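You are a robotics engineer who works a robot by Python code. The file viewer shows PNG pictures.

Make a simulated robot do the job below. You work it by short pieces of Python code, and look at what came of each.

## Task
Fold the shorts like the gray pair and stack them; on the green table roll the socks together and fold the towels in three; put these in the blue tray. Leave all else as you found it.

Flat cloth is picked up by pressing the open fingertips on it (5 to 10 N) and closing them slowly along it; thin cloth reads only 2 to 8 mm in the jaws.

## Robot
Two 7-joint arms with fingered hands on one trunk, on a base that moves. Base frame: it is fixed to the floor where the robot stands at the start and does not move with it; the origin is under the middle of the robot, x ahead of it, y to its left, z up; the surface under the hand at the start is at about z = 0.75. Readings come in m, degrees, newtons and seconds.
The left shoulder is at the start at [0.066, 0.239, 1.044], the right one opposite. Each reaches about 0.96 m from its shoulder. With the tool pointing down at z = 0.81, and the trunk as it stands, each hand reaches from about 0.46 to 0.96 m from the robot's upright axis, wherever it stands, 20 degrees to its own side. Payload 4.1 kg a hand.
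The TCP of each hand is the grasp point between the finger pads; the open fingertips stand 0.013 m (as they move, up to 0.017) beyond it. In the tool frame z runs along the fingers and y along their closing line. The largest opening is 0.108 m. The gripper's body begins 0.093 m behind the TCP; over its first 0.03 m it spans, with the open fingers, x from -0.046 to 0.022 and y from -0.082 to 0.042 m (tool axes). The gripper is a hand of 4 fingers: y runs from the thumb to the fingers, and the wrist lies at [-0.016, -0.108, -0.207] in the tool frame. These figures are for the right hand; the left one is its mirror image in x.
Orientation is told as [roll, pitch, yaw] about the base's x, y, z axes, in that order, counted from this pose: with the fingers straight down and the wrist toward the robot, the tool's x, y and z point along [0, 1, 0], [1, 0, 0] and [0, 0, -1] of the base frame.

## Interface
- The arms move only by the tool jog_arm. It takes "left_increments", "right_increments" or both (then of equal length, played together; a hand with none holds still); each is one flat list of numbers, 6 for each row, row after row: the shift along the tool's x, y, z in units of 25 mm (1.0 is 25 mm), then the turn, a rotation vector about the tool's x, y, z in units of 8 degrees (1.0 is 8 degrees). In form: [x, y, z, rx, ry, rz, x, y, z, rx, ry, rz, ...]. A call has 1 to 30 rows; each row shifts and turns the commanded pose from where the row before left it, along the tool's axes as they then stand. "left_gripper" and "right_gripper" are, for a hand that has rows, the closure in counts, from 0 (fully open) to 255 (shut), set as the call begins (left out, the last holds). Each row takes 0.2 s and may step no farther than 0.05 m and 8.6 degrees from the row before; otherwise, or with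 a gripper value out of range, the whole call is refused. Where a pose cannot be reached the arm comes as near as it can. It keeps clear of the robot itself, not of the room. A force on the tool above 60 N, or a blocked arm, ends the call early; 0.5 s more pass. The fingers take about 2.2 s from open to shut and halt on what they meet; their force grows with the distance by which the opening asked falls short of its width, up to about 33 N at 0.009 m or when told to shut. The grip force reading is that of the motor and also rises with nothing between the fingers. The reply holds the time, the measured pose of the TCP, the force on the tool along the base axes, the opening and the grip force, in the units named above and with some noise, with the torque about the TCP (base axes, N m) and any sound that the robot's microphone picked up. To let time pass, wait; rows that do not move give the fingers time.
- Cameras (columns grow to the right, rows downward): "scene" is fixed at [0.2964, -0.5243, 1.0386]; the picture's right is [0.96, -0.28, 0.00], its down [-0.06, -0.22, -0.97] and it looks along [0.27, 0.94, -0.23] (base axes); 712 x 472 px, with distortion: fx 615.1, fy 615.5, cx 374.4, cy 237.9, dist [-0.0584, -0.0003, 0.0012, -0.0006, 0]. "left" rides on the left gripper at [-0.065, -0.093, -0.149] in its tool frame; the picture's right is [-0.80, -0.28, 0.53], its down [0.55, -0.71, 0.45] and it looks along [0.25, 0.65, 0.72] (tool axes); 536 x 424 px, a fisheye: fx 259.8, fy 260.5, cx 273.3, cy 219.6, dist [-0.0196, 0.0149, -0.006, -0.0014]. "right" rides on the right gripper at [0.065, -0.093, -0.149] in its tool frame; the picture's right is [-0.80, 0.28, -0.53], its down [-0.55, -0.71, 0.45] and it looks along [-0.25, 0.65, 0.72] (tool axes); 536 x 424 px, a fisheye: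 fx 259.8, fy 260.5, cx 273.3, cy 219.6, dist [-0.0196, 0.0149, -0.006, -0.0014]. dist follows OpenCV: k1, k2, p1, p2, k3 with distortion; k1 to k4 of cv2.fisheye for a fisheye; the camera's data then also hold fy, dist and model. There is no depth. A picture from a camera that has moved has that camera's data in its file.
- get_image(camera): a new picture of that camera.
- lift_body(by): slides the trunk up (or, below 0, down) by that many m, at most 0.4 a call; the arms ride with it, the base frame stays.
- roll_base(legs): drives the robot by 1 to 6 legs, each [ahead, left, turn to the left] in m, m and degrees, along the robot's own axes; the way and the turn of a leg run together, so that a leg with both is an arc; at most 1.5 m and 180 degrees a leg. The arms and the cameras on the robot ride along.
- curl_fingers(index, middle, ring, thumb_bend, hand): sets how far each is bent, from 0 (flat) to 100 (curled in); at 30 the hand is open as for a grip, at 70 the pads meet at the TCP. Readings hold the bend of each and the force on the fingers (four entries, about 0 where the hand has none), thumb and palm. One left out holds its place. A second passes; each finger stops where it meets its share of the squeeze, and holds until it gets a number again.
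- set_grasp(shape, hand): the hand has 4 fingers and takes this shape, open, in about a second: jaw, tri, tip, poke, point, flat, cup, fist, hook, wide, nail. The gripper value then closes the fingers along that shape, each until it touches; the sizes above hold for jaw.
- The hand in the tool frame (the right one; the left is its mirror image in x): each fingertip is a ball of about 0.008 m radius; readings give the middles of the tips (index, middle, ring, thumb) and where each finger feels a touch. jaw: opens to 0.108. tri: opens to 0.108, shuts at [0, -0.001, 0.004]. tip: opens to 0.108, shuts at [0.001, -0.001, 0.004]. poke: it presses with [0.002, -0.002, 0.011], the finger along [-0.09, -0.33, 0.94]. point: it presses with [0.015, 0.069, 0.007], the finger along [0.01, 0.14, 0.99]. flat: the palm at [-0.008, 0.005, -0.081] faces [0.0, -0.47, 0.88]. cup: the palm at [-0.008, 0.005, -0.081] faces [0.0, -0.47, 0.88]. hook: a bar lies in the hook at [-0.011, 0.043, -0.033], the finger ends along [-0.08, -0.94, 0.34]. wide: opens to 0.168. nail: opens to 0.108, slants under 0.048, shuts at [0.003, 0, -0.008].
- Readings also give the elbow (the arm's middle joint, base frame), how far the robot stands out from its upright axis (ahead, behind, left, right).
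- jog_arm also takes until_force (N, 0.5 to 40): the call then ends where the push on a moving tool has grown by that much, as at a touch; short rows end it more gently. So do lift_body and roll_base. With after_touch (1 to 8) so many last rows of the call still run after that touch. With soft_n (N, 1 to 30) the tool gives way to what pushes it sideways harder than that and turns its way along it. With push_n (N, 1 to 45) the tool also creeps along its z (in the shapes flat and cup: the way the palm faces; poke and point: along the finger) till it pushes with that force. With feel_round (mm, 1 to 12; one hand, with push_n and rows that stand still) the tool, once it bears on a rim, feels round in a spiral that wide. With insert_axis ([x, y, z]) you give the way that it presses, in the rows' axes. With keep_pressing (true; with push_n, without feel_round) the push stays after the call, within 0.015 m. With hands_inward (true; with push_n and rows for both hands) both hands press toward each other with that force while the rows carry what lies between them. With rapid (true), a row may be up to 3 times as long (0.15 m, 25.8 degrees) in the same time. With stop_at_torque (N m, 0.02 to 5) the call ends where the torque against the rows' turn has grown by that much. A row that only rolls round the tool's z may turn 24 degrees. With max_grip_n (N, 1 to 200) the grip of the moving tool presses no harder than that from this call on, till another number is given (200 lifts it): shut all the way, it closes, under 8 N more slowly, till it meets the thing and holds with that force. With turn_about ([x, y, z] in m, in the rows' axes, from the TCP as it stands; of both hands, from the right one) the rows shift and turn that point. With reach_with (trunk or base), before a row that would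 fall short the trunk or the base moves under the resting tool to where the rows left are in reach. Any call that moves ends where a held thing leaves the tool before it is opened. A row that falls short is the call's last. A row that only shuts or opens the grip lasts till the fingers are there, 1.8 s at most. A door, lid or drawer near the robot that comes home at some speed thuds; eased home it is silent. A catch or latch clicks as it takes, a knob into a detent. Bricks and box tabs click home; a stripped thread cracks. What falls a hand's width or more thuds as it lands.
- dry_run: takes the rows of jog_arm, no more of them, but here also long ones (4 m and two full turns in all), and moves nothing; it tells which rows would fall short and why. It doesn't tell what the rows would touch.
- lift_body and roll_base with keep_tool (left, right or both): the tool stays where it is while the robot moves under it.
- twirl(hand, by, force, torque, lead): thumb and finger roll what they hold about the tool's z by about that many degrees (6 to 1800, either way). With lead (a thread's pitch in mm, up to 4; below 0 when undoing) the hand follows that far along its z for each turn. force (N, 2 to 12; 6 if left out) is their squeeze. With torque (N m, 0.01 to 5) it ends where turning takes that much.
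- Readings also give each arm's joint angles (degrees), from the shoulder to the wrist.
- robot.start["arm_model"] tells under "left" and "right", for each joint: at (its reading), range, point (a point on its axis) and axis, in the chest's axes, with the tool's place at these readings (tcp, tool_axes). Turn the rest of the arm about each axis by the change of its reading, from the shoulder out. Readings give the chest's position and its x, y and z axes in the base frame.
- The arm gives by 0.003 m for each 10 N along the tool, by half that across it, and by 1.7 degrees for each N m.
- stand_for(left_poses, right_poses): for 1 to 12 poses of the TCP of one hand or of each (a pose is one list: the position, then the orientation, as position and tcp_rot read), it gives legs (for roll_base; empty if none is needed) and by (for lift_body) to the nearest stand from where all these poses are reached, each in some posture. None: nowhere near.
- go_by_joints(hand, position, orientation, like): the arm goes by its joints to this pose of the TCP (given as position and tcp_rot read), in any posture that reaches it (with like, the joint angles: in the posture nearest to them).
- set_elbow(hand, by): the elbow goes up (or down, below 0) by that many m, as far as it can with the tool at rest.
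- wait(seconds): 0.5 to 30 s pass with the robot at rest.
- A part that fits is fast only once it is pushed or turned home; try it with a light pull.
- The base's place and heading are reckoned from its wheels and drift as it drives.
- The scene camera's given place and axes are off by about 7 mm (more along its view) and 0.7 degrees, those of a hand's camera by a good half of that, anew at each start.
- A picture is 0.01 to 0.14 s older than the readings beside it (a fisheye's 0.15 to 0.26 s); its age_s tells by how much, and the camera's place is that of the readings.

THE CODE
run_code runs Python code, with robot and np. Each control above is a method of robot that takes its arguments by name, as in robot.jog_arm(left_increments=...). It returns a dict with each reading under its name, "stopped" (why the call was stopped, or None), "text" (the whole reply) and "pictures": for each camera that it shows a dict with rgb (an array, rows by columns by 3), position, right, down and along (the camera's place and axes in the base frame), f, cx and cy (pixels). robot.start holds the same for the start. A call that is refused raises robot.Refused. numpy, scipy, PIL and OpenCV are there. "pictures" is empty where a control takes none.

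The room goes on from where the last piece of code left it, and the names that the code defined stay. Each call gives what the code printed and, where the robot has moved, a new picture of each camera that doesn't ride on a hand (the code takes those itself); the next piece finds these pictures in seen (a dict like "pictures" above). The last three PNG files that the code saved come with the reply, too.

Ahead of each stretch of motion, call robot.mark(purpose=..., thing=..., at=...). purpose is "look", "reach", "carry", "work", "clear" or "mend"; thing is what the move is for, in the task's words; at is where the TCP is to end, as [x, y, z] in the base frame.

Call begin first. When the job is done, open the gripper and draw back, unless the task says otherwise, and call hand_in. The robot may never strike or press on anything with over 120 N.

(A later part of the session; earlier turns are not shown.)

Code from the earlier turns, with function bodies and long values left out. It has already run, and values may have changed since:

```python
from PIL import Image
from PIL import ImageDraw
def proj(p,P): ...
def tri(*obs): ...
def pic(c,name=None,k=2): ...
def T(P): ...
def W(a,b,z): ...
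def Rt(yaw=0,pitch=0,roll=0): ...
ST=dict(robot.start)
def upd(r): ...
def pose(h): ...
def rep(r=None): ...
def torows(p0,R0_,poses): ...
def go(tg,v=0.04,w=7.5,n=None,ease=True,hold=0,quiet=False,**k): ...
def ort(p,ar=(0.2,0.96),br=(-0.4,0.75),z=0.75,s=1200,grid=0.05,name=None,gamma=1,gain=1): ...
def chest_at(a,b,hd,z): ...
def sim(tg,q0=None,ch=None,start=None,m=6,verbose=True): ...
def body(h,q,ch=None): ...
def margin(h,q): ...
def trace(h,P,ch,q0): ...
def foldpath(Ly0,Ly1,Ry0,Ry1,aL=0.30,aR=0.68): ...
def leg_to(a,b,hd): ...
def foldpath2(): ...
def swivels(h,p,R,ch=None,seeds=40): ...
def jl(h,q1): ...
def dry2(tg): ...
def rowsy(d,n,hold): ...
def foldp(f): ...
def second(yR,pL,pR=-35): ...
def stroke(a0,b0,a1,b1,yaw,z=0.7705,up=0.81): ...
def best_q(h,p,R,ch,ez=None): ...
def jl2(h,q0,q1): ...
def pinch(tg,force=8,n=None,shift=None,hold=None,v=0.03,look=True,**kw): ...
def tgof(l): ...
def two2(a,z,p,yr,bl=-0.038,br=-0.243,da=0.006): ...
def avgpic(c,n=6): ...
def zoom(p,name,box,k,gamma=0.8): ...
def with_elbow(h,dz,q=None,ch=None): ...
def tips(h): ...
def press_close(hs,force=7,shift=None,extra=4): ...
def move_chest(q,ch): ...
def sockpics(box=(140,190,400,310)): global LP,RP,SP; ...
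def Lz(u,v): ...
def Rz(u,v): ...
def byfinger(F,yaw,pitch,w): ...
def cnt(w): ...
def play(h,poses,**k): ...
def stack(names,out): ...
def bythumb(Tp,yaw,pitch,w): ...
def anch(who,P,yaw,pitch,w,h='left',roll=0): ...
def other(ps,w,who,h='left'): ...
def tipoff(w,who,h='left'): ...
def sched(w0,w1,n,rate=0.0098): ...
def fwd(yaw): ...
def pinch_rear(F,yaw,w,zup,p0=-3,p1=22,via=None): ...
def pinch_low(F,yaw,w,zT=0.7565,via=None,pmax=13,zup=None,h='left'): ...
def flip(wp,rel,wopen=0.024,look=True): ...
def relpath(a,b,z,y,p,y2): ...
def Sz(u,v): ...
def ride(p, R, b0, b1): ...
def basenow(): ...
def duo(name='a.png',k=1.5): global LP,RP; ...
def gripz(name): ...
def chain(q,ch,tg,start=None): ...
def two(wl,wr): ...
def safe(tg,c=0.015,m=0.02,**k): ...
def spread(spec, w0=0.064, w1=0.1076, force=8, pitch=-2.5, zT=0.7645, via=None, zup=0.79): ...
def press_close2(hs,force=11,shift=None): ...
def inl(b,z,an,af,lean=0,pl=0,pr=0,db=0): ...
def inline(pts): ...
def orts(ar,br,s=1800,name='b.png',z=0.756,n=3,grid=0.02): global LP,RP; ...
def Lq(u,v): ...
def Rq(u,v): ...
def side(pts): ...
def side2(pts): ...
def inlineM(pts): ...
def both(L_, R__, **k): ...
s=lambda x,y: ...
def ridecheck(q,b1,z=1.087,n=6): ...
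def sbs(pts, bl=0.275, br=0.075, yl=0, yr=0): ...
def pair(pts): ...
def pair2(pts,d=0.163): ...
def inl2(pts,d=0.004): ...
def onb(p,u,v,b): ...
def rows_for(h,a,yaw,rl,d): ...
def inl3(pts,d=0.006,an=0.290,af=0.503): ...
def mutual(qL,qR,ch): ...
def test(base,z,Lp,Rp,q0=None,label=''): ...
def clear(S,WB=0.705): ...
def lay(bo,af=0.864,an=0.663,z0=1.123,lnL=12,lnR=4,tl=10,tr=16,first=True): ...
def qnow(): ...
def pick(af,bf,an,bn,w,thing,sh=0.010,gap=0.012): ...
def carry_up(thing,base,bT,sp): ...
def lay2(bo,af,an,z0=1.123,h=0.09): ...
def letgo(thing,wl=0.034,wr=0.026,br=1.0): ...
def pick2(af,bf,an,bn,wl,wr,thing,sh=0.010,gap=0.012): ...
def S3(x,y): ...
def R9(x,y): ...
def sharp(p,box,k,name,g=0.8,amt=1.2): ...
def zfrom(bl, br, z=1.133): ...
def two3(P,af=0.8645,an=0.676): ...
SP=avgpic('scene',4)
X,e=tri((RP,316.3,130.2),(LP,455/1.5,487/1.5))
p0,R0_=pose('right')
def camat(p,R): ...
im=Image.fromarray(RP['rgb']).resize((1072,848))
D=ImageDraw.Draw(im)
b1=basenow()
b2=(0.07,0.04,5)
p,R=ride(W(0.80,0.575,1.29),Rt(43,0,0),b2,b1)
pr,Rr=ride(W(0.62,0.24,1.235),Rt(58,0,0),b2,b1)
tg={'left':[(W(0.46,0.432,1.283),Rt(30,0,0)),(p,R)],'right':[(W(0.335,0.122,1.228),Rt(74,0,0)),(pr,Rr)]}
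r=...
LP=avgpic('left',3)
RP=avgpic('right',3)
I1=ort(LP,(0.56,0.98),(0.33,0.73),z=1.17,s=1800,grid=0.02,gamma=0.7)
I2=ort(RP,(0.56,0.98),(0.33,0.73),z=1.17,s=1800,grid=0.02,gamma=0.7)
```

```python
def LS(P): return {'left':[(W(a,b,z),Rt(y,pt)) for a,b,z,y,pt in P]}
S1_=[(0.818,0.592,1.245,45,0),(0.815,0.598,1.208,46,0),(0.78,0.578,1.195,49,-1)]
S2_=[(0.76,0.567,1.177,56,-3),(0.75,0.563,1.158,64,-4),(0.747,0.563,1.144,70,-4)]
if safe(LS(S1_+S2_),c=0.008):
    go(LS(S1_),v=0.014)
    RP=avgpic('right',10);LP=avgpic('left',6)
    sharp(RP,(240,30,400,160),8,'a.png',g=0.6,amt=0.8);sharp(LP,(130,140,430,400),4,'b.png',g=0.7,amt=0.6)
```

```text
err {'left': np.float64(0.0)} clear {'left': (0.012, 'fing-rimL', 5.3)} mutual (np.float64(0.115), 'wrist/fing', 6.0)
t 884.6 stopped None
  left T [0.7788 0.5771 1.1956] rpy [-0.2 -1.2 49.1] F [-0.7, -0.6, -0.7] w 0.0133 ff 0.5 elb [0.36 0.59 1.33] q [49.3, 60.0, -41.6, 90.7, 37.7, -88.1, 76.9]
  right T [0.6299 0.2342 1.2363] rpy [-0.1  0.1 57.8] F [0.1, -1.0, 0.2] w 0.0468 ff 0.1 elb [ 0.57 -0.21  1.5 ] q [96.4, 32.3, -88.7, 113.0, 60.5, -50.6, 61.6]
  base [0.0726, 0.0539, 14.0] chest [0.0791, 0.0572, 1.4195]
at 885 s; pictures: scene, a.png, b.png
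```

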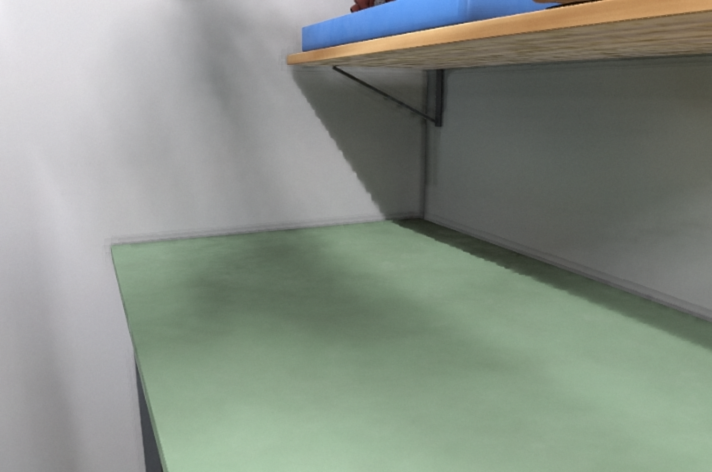

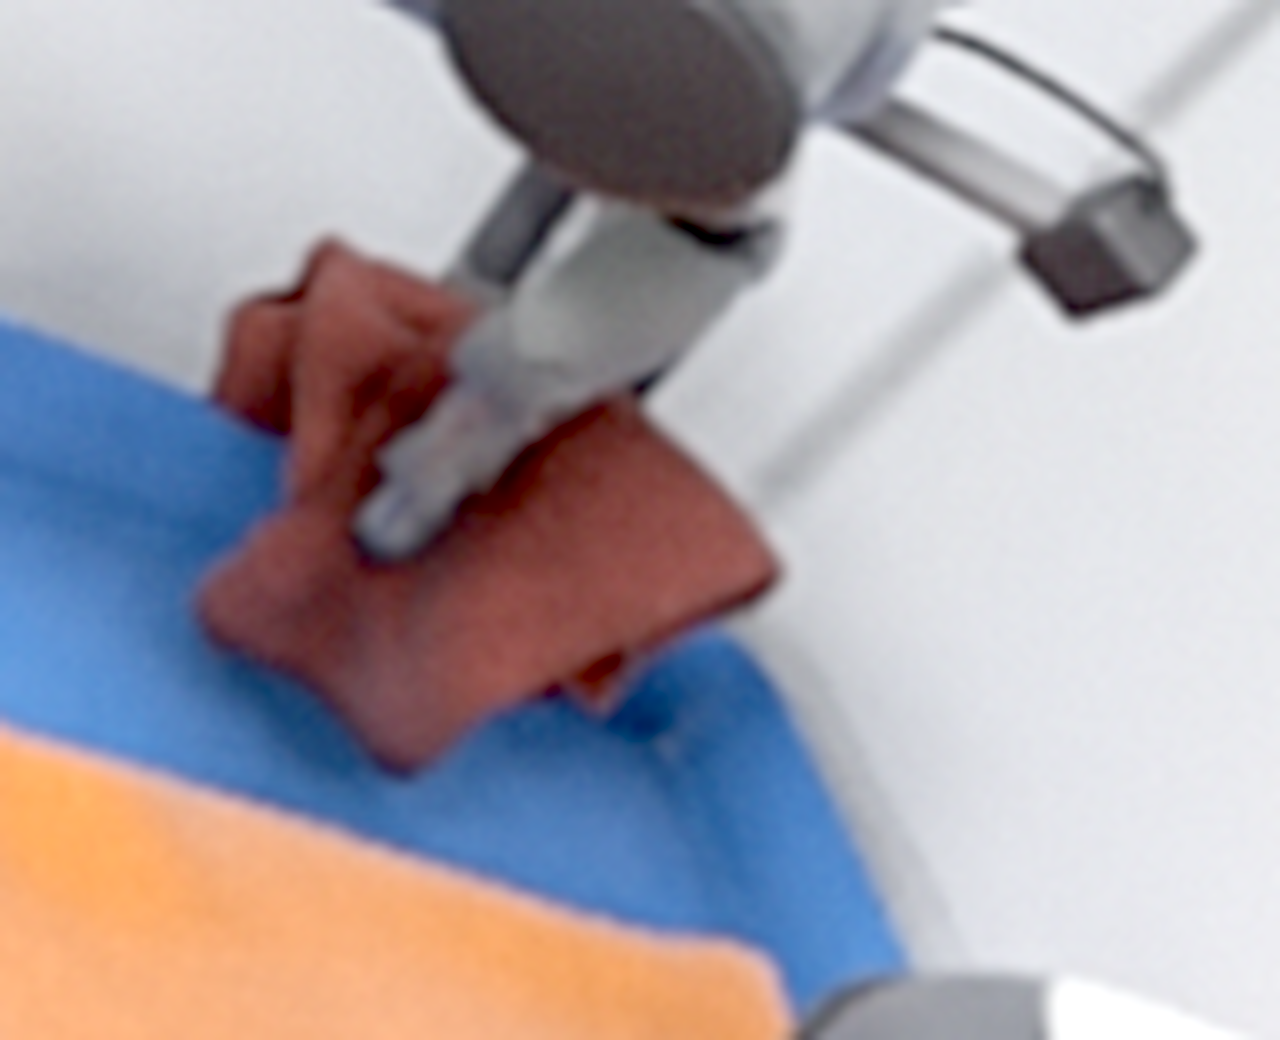

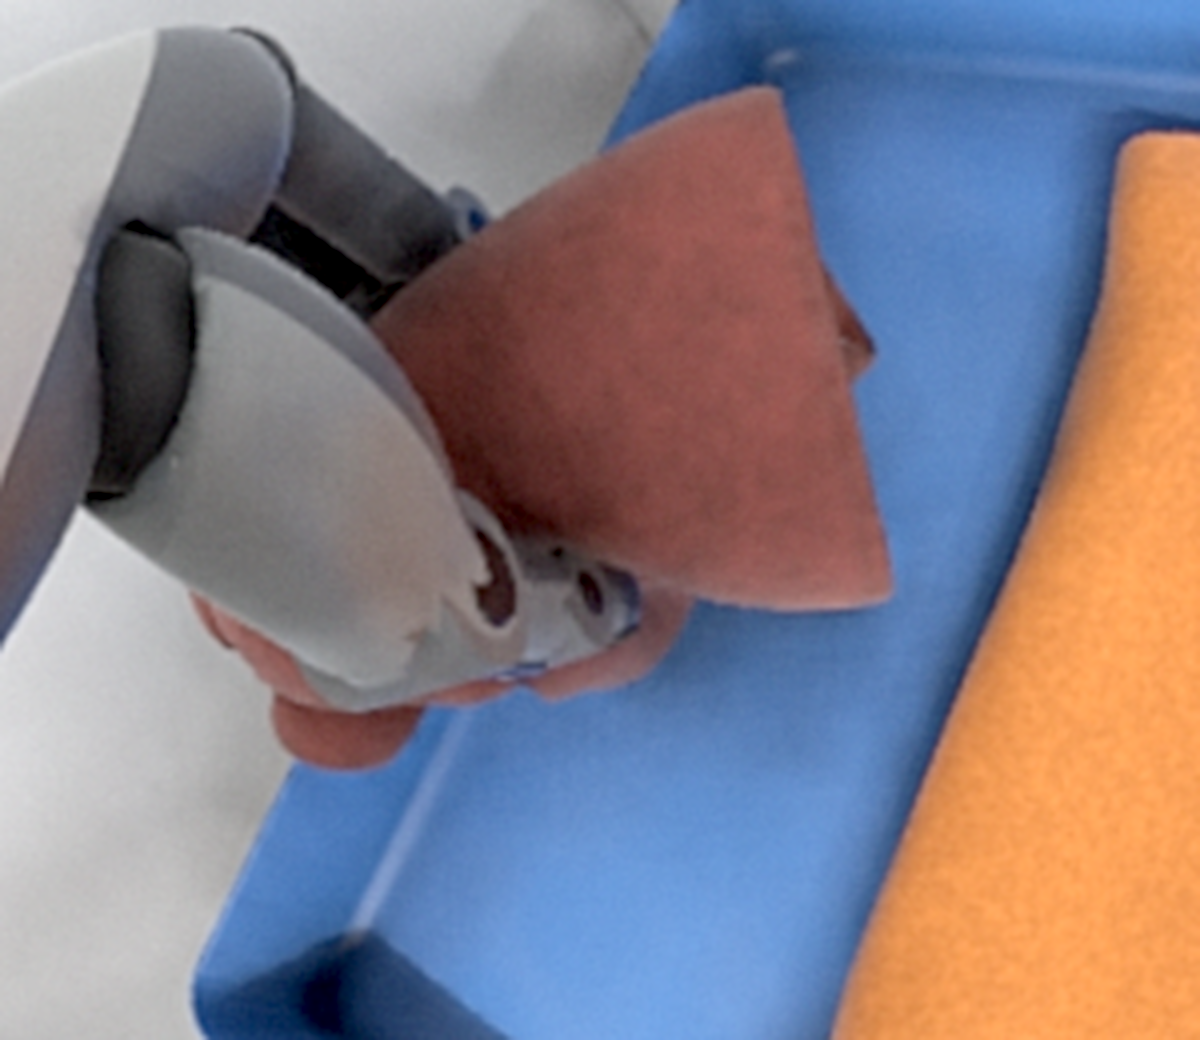

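```python
go(LS(S2_),v=0.011)
print(np.round(tips('left'),3))
RP=avgpic('right',10);LP=avgpic('left',6)
sharp(RP,(220,40,380,170),8,'a.png',g=0.6,amt=0.8);sharp(LP,(130,120,450,400),4,'b.png',g=0.7,amt=0.6)
```

```text
t 886.5 stopped None
  left T [0.7466 0.5635 1.1452] rpy [ 0.4 -3.7 69.9] F [-0.2, -0.4, 0.8] w 0.0133 ff 0.3 elb [0.37 0.57 1.29] q [45.6, 54.1, -43.0, 92.1, 28.6, -102.4, 97.3]
  right T [0.6302 0.234  1.2363] rpy [-0.1  0.1 57.8] F [0.2, -0.8, 0.0] w 0.0468 ff 0.0 elb [ 0.57 -0.21  1.5 ] q [96.4, 32.3, -88.7, 113.0, 60.5, -50.6, 61.7]
  base [0.0726, 0.0539, 14.0] chest [0.0794, 0.0568, 1.4196]
[[0.76  0.573 1.141]
 [0.743 0.581 1.141]
 [0.724 0.58  1.146]
 [0.74  0.547 1.141]]
at 887 s; pictures: scene, a.png, b.png
```

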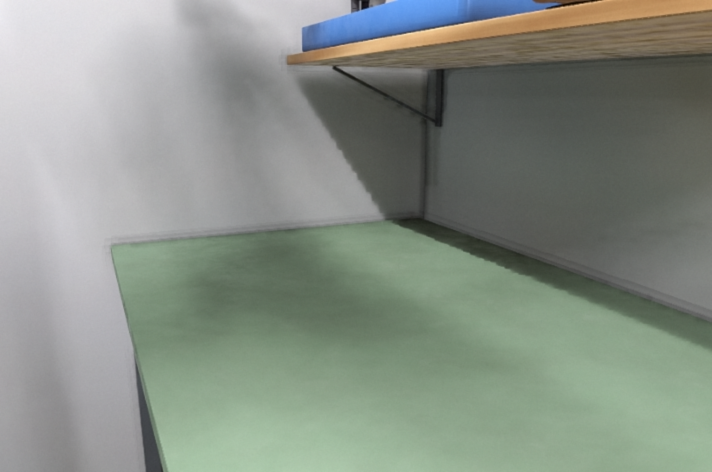

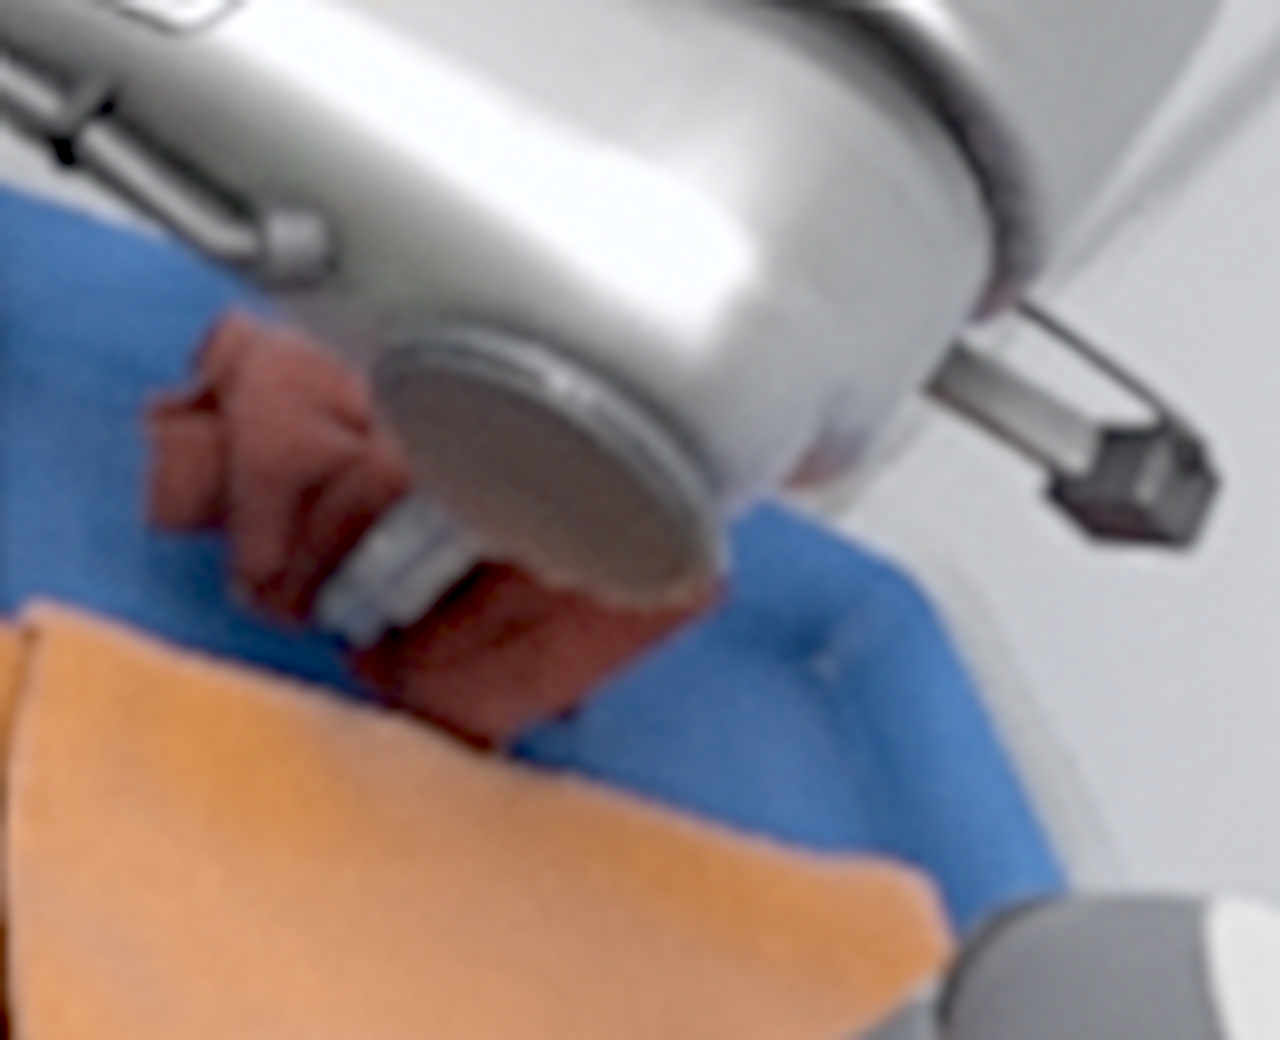

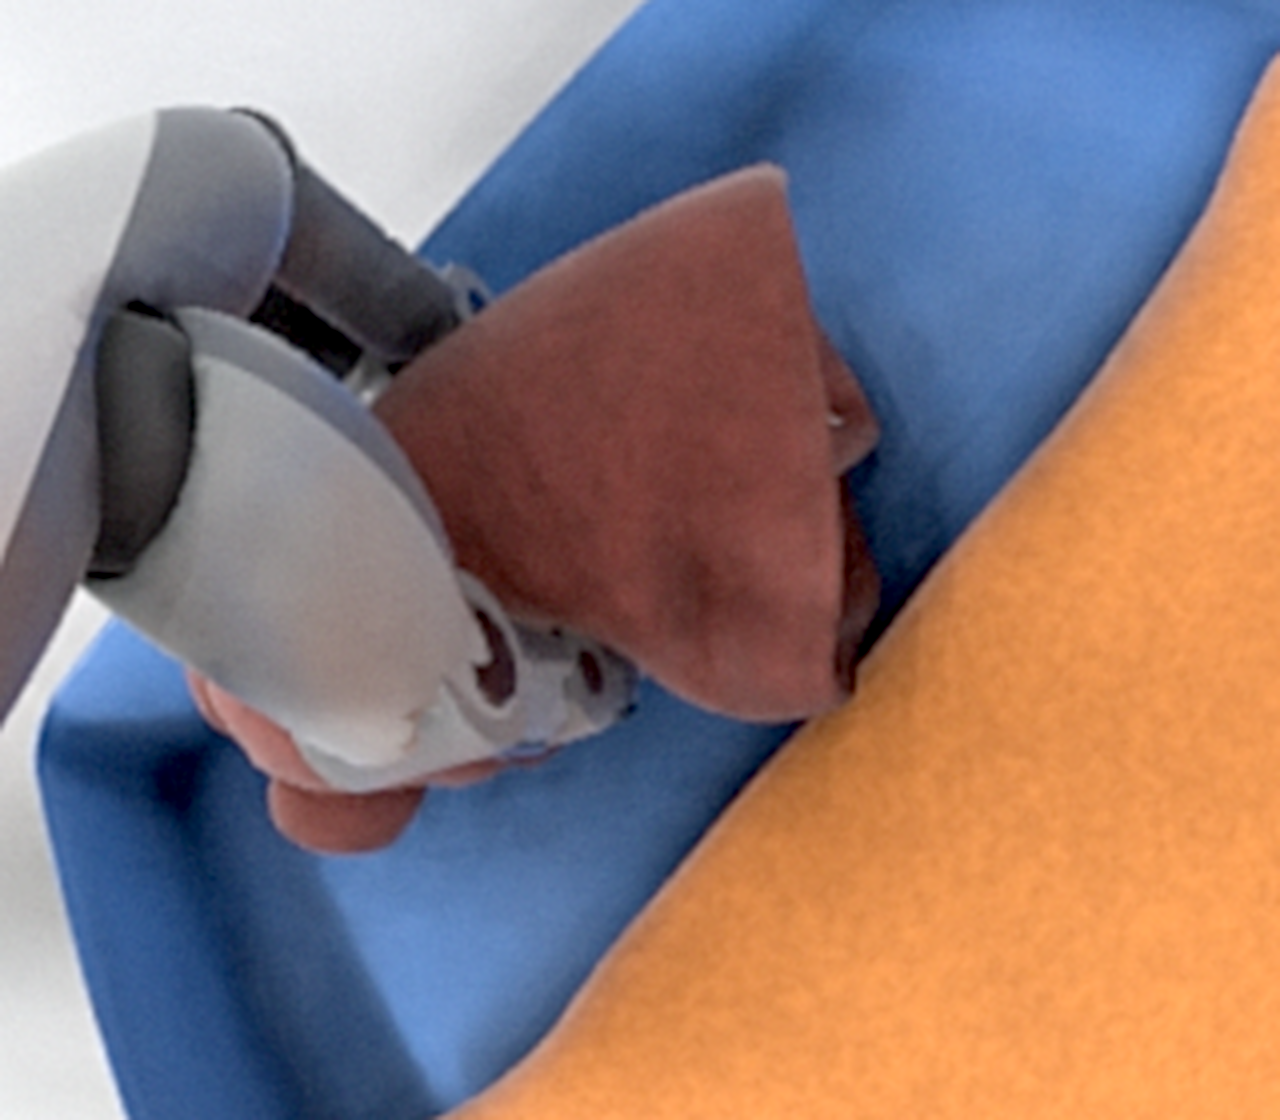

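```python
robot.mark(purpose='clear',thing='rolled socks',at=W(0.74,0.555,1.25).tolist())
Rr_=Rt(70,-4)
P=[(W(0.7466,0.5635-0.0005*i,1.145+0.0003*i),Rr_) for i in range(1,8)]+[(W(0.7466,0.560,z),Rr_) for z in (1.151,1.157,1.164,1.172,1.181,1.19)]
r=robot.jog_arm(left_increments=torows(*pose('left'),P),left_gripper=cnt(0.084),max_grip_n=200);upd(r);rep()
LP=avgpic('left',4);sharp(LP,(130,120,450,400),4,'b.png',g=0.7,amt=0.6)
```

```text
t 889.7 stopped None
  left T [0.7466 0.56   1.1897] rpy [-0.1 -4.1 69.9] F [-0.5, 0.7, 0.4] w 0.0815 ff 0.0 elb [0.38 0.57 1.31] q [48.5, 55.7, -41.6, 94.7, 30.8, -106.2, 96.5]
  right T [0.63   0.234  1.2364] rpy [-0.1  0.1 57.8] F [-0.8, -0.4, -0.5] w 0.0468 ff 0.1 elb [ 0.57 -0.21  1.5 ] q [96.4, 32.3, -88.7, 113.0, 60.5, -50.6, 61.7]
  base [0.0726, 0.0539, 14.0] chest [0.0792, 0.0568, 1.4194]
at 890 s; pictures: scene, b.png
```

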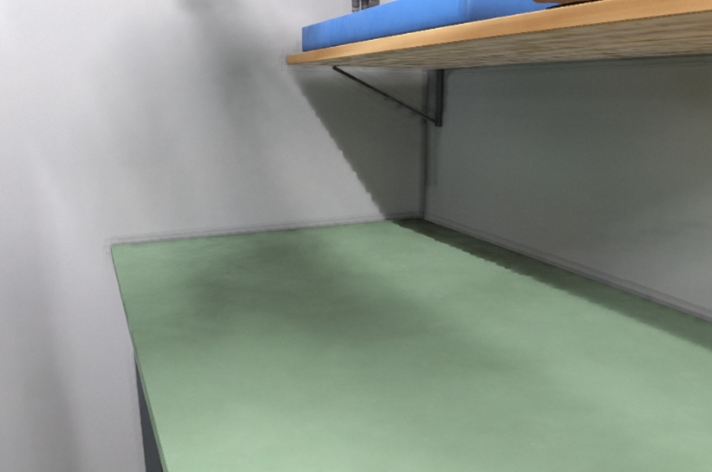

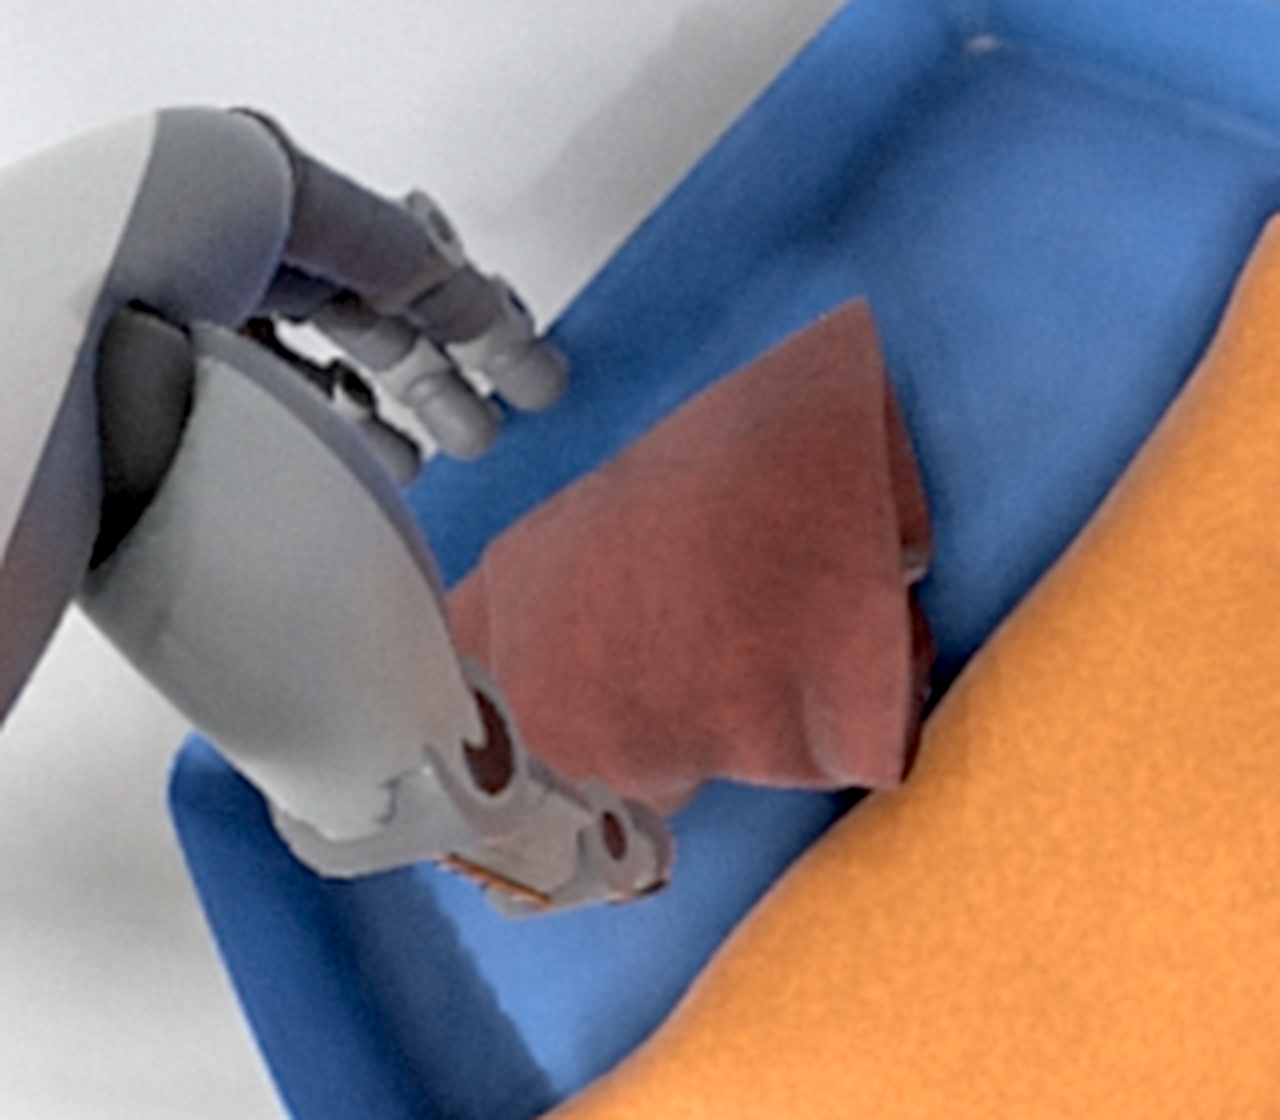

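```python
tg={'left':[(W(0.745,0.545,1.235),Rt(60,-2)),(W(0.73,0.47,1.30),Rt(20,0))],'right':[(W(0.63,0.19,1.255),Rt(50,0)),(W(0.64,0.03,1.30),Rt(20,0))]}
if safe(tg,verbose=2):
    robot.mark(purpose='clear',thing='rolled socks',at=W(0.73,0.47,1.30).tolist())
    go(tg,v=0.025,left_gripper=0,right_gripper=0)
    duo('a.png');LP=avgpic('left',8);RP=avgpic('right',8)
    I1=ort(LP,(0.58,0.97),(0.02,0.70),z=1.14,s=2000,grid=0.05,gamma=0.75);I1.save('b.png')
    I2=ort(RP,(0.56,0.98),(-0.38,0.40),z=1.135,s=1800,grid=0.05,gamma=0.6);I2.save('c.png')
```

```text
0 {'left': ([49, 56, -43, 95, 32, -106, 97], [0.38, 0.57, 1.32]), 'right': ([96, 32, -88, 113, 60, -51, 61], [0.57, -0.21, 1.5])}
1 {'left': ([54, 63, -47, 100, 41, -101, 93], [0.37, 0.59, 1.36]), 'right': ([94, 38, -85, 119, 59, -58, 68], [0.57, -0.24, 1.5])}
2 {'left': ([59, 73, -47, 112, 58, -82, 66], [0.34, 0.62, 1.42]), 'right': ([94, 58, -83, 135, 60, -74, 90], [0.52, -0.36, 1.53])}
err {'left': np.float64(0.0), 'right': np.float64(0.0)} clear {'left': (0.014, 'elbow-lwall', 2.0), 'right': (0.071, 'thumb-rimF', 0.0)} mutual (np.float64(0.121), 'wrist/palm', 0.0)
NOT RUN
at 890 s; pictures: none, as the robot has not moved
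```

```python
tg={'left':[(W(0.755,0.535,1.235),Rt(62,-2)),(W(0.775,0.42,1.29),Rt(35,0))],'right':[(W(0.635,0.18,1.255),Rt(50,0)),(W(0.68,0.02,1.29),Rt(25,0))]}
if safe(tg,verbose=2,c=0.025):
    robot.mark(purpose='clear',thing='rolled socks',at=W(0.775,0.42,1.29).tolist())
    go(tg,v=0.025,left_gripper=0,right_gripper=0)
    duo('a.png');LP=avgpic('left',8);RP=avgpic('right',8)
    I1=ort(LP,(0.58,0.97),(0.02,0.70),z=1.14,s=2000,grid=0.05,gamma=0.75);I1.save('b.png')
    I2=ort(RP,(0.56,0.98),(-0.38,0.40),z=1.135,s=1800,grid=0.05,gamma=0.6);I2.save('c.png')
```

```text
0 {'left': ([49, 56, -43, 95, 32, -106, 97], [0.38, 0.57, 1.32]), 'right': ([96, 32, -88, 113, 60, -51, 61], [0.57, -0.21, 1.5])}
1 {'left': ([57, 62, -49, 98, 42, -102, 95], [0.38, 0.58, 1.37]), 'right': ([94, 39, -85, 119, 59, -57, 67], [0.57, -0.25, 1.5])}
2 {'left': ([69, 62, -57, 105, 52, -93, 83], [0.41, 0.57, 1.42]), 'right': ([92, 59, -83, 129, 60, -67, 78], [0.52, -0.38, 1.52])}
err {'left': np.float64(0.0), 'right': np.float64(0.0)} clear {'left': (0.036, 'fing-rimL', 0.0), 'right': (0.071, 'thumb-rimF', 0.0)} mutual (np.float64(0.121), 'wrist/palm', 0.0)
t 893.0 stopped None
  left T [0.7752 0.4195 1.2892] rpy [ 0.1 -0.3 35.2] F [0.0, 0.2, 0.4] w 0.1037 ff 0.1 elb [0.42 0.55 1.36] q [59.1, 53.4, -40.0, 103.8, 42.6, -103.0, 74.9]
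  right T [0.6796 0.021  1.2899] rpy [-0.2  0.  25.1] F [1.6, 0.4, -2.4] w 0.1041 ff 0.0 elb [ 0.51 -0.37  1.54] q [95.5, 59.5, -87.5, 129.5, 59.6, -64.3, 80.5]
  base [0.0726, 0.0539, 14.0] chest [0.0795, 0.0555, 1.4203]
at 893 s; pictures: scene, a.png, b.png, c.png
```

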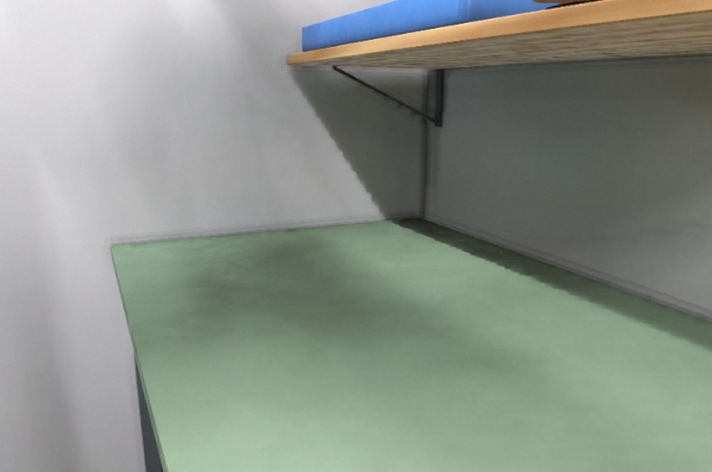

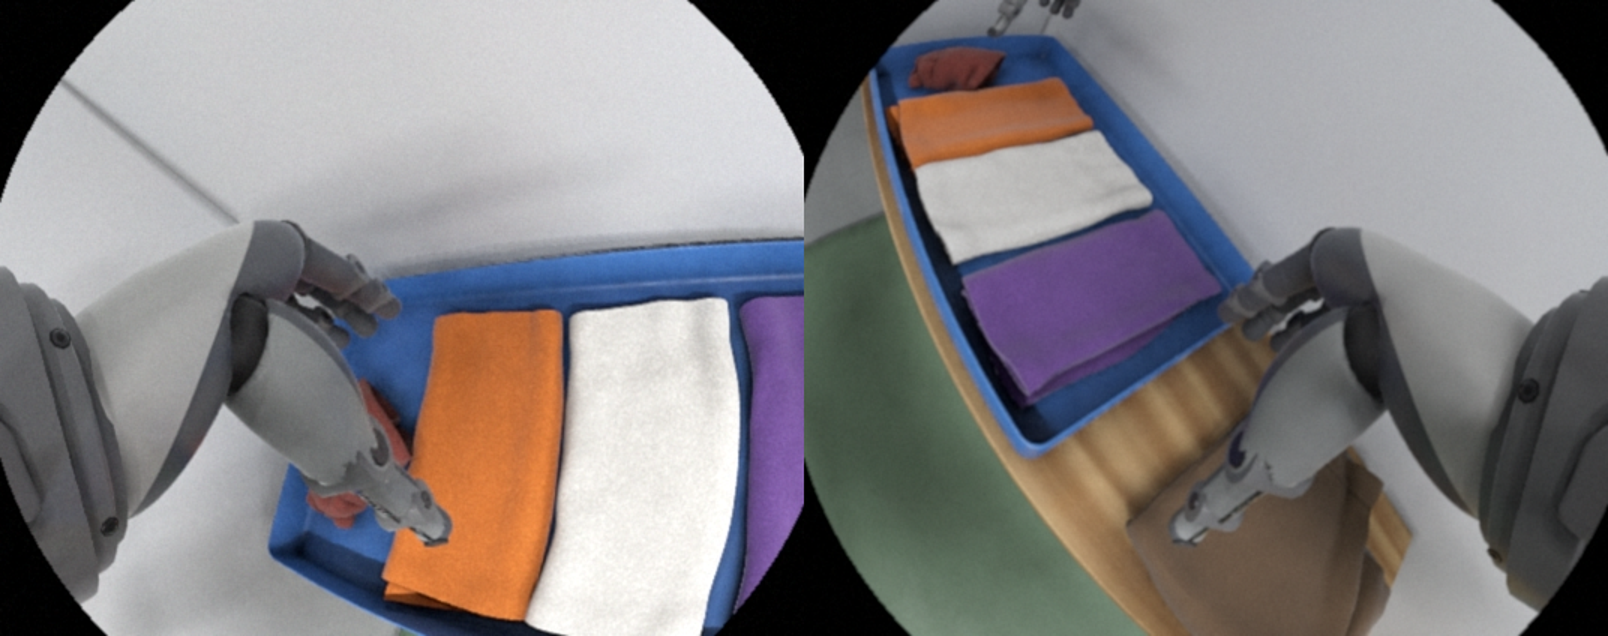

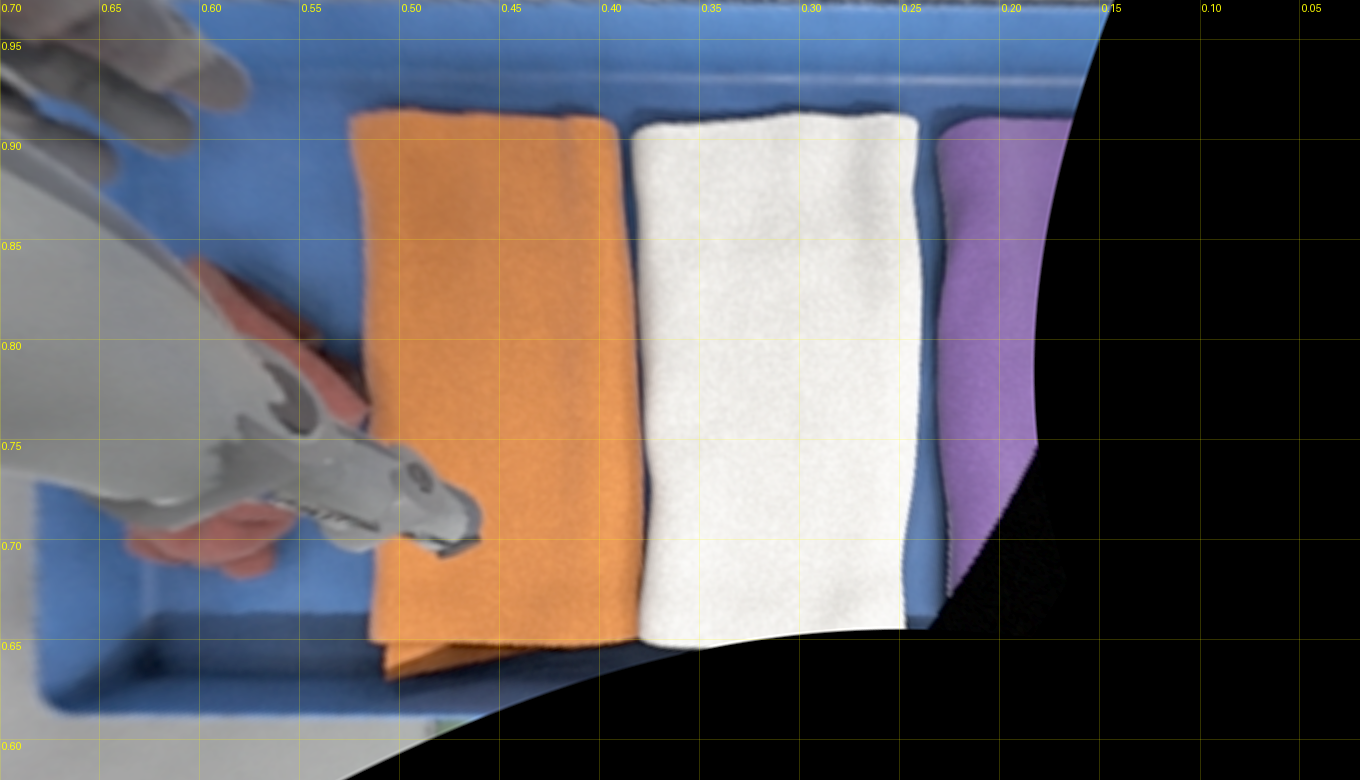

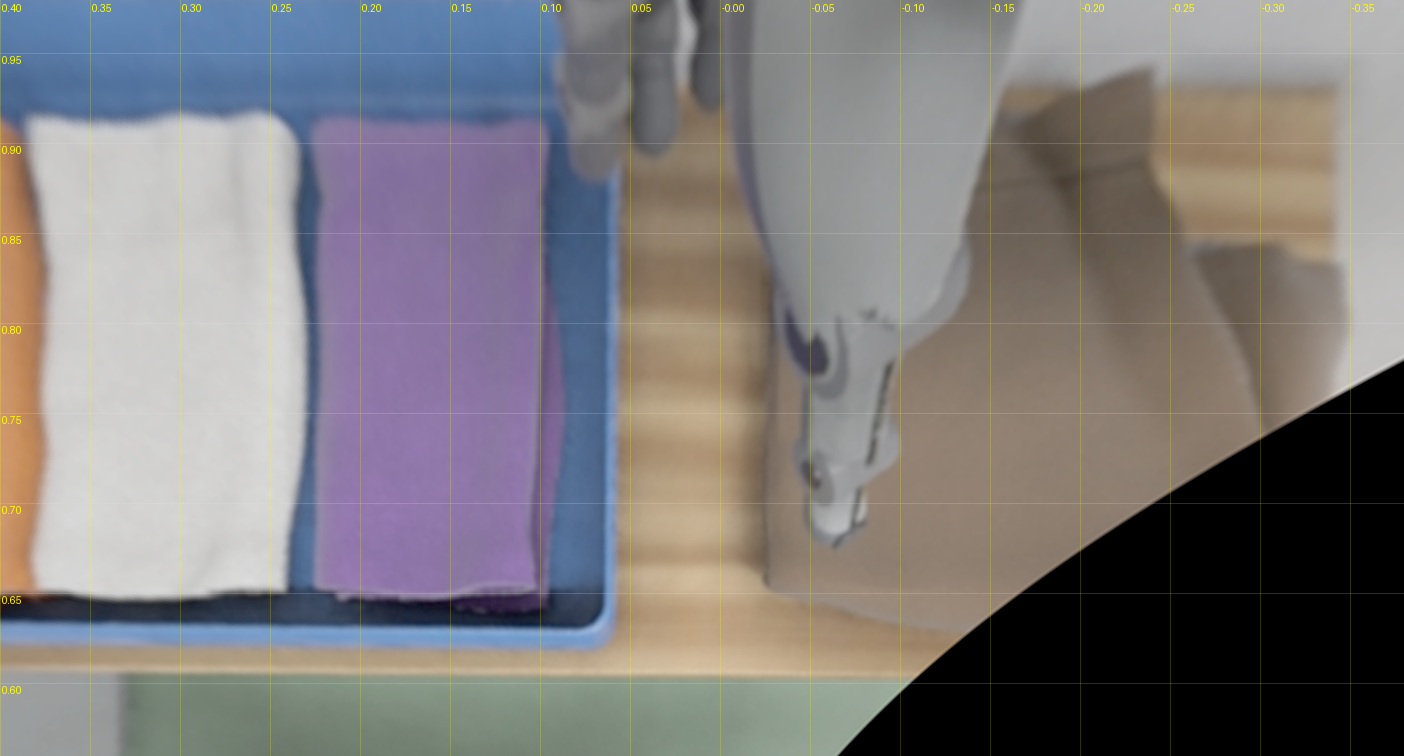

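```python
RP=avgpic('right',20);sharp(RP,(40,10,190,110),9,'a.png',g=0.6,amt=0.9);sharp(RP,(50,70,290,290),5,'b.png',g=0.55,amt=0.7)
LP=avgpic('left',12);sharp(LP,(170,230,330,410),7,'c.png',g=0.6,amt=0.7)
```

```text
at 893 s; pictures: a.png, b.png, c.png
```

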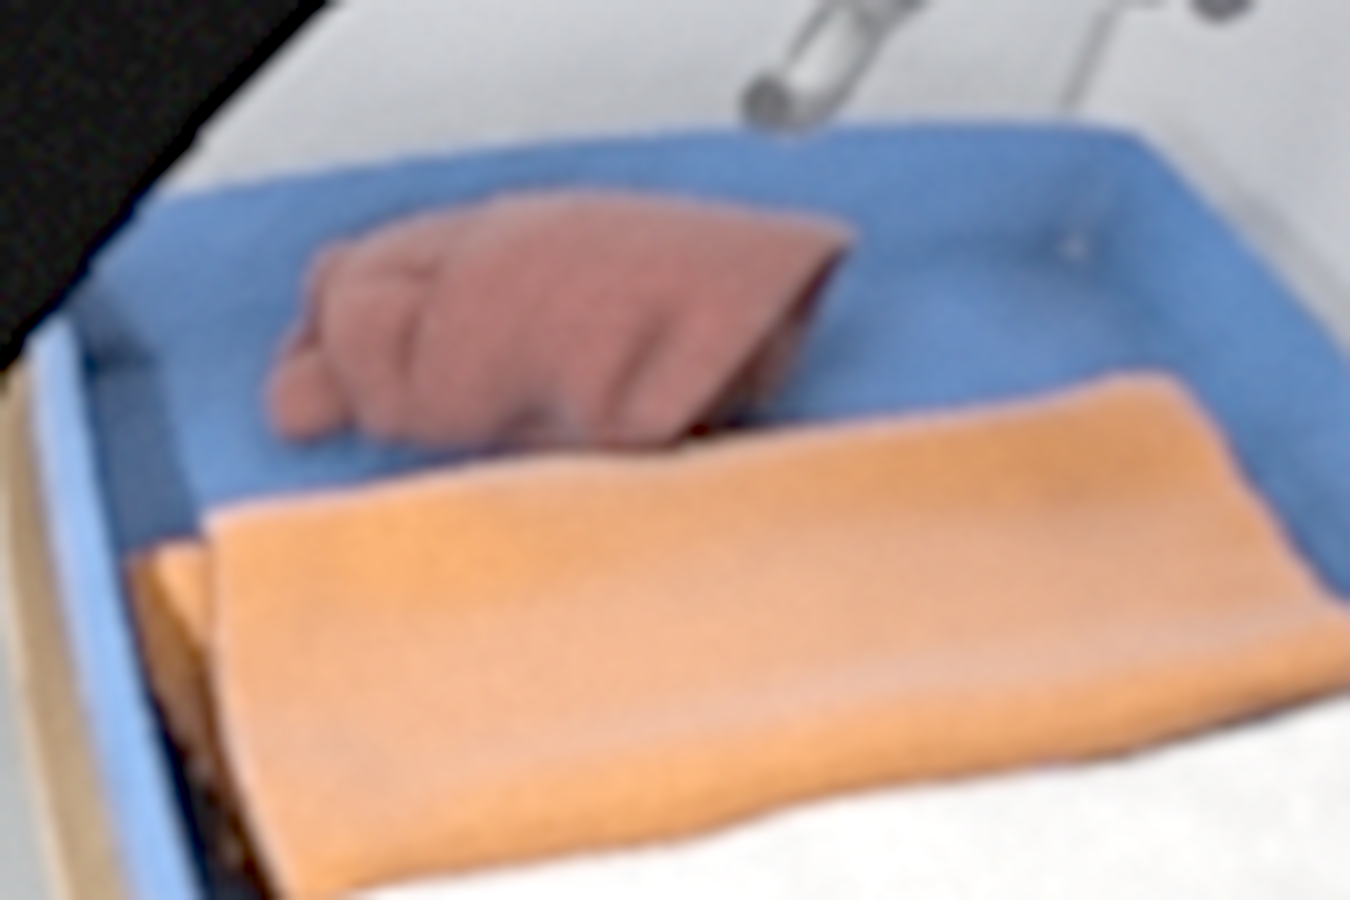

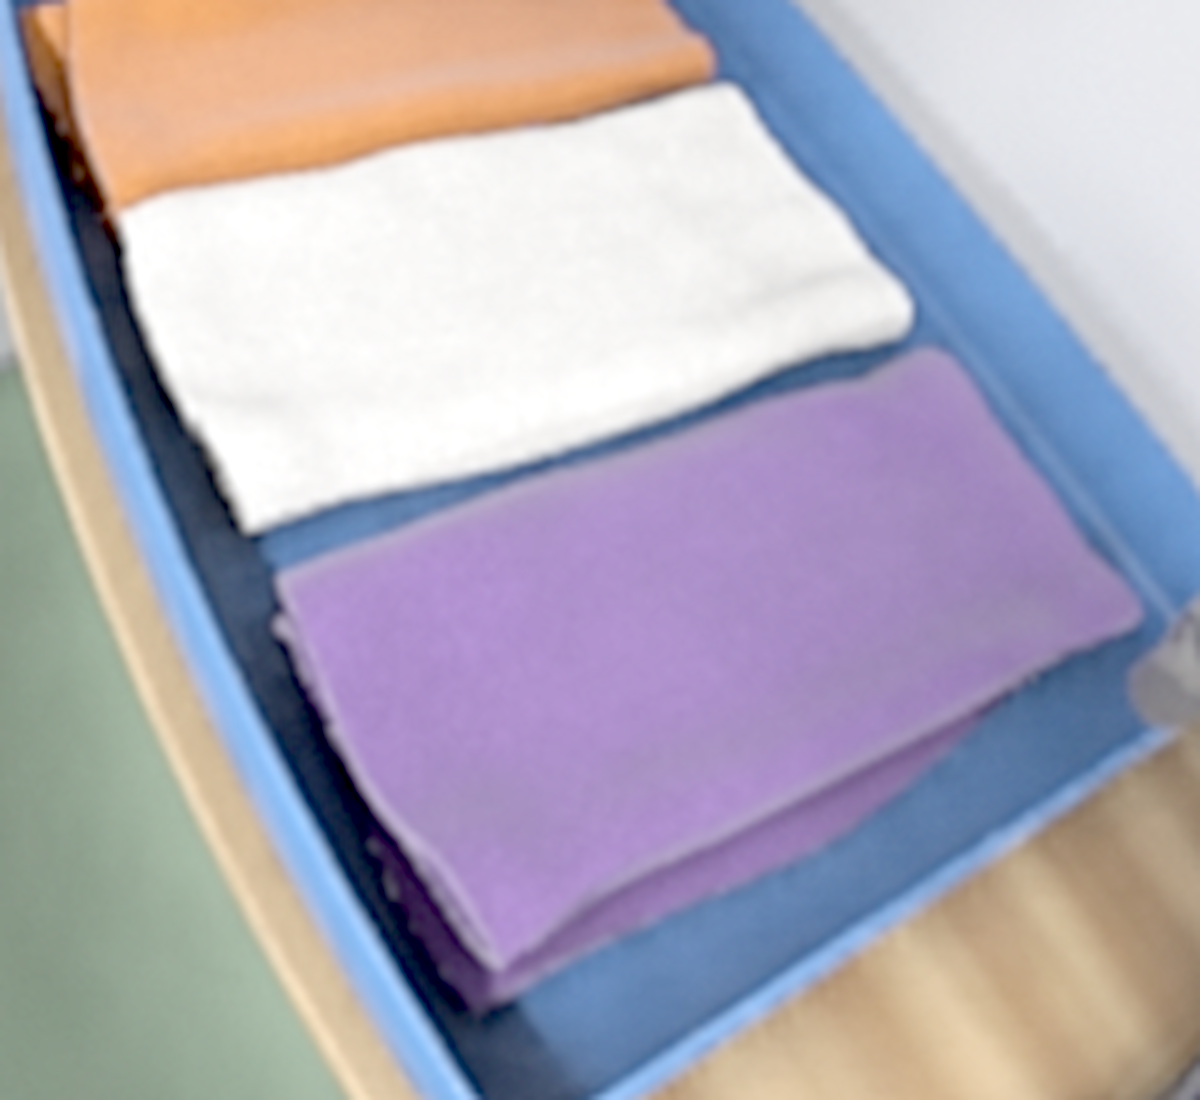

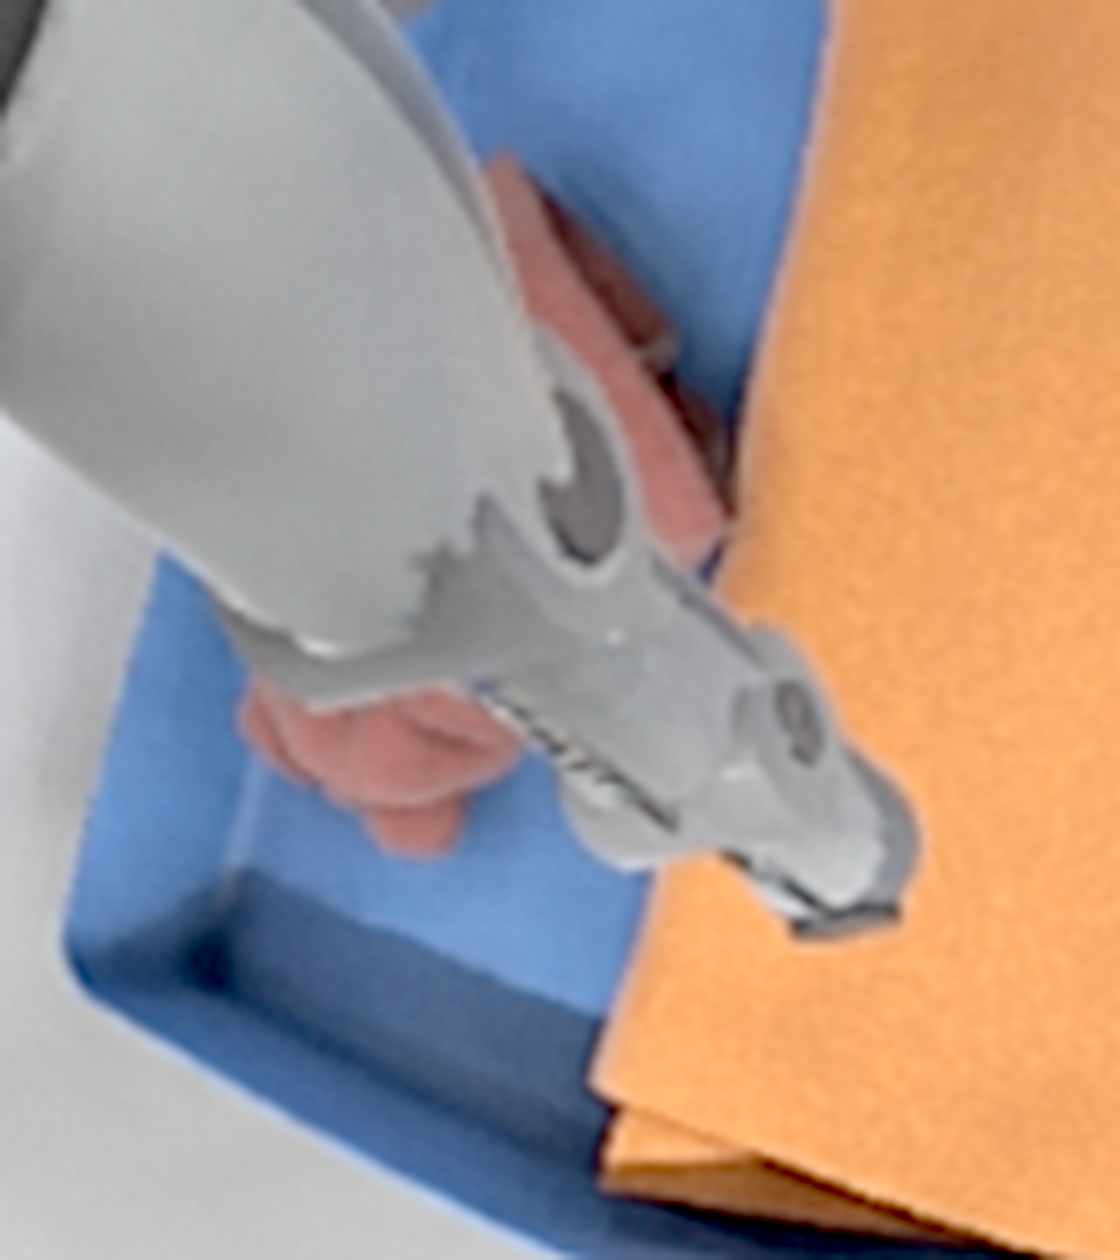

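```python
b=basenow();b3=(b[0]-0.27,b[1]-0.03,b[2])
robot.mark(purpose='clear',thing='blue tray',at=W(0.505,0.39,1.29).tolist())
if ridecheck(qnow(),b3,z=ST['chest position'][2])>0.025:
    r=robot.roll_base(legs=[leg_to(*b3)]);upd(r)
rep();duo('a.png')
```

```text
ride (0.087, 'elbow-lwall') {'left': [0.495, 0.389, 1.295], 'right': [0.401, -0.009, 1.295]}
t 895.6 stopped None
  left T [0.5042 0.388  1.2894] rpy [ 0.1 -0.3 35.1] F [-1.0, 0.1, 0.7] w 0.1037 ff 0.0 elb [0.15 0.52 1.36] q [59.2, 53.4, -40.0, 103.6, 42.5, -102.9, 74.8]
  right T [ 0.4077 -0.0103  1.2899] rpy [-0.2  0.  25. ] F [-0.1, 0.2, -0.8] w 0.1041 ff 0.0 elb [ 0.24 -0.4   1.54] q [95.5, 59.4, -87.6, 129.4, 59.6, -64.3, 80.4]
  base [-0.1899, -0.0178, 13.9] chest [-0.1845, -0.0179, 1.4203]
at 896 s; pictures: scene, a.png
```

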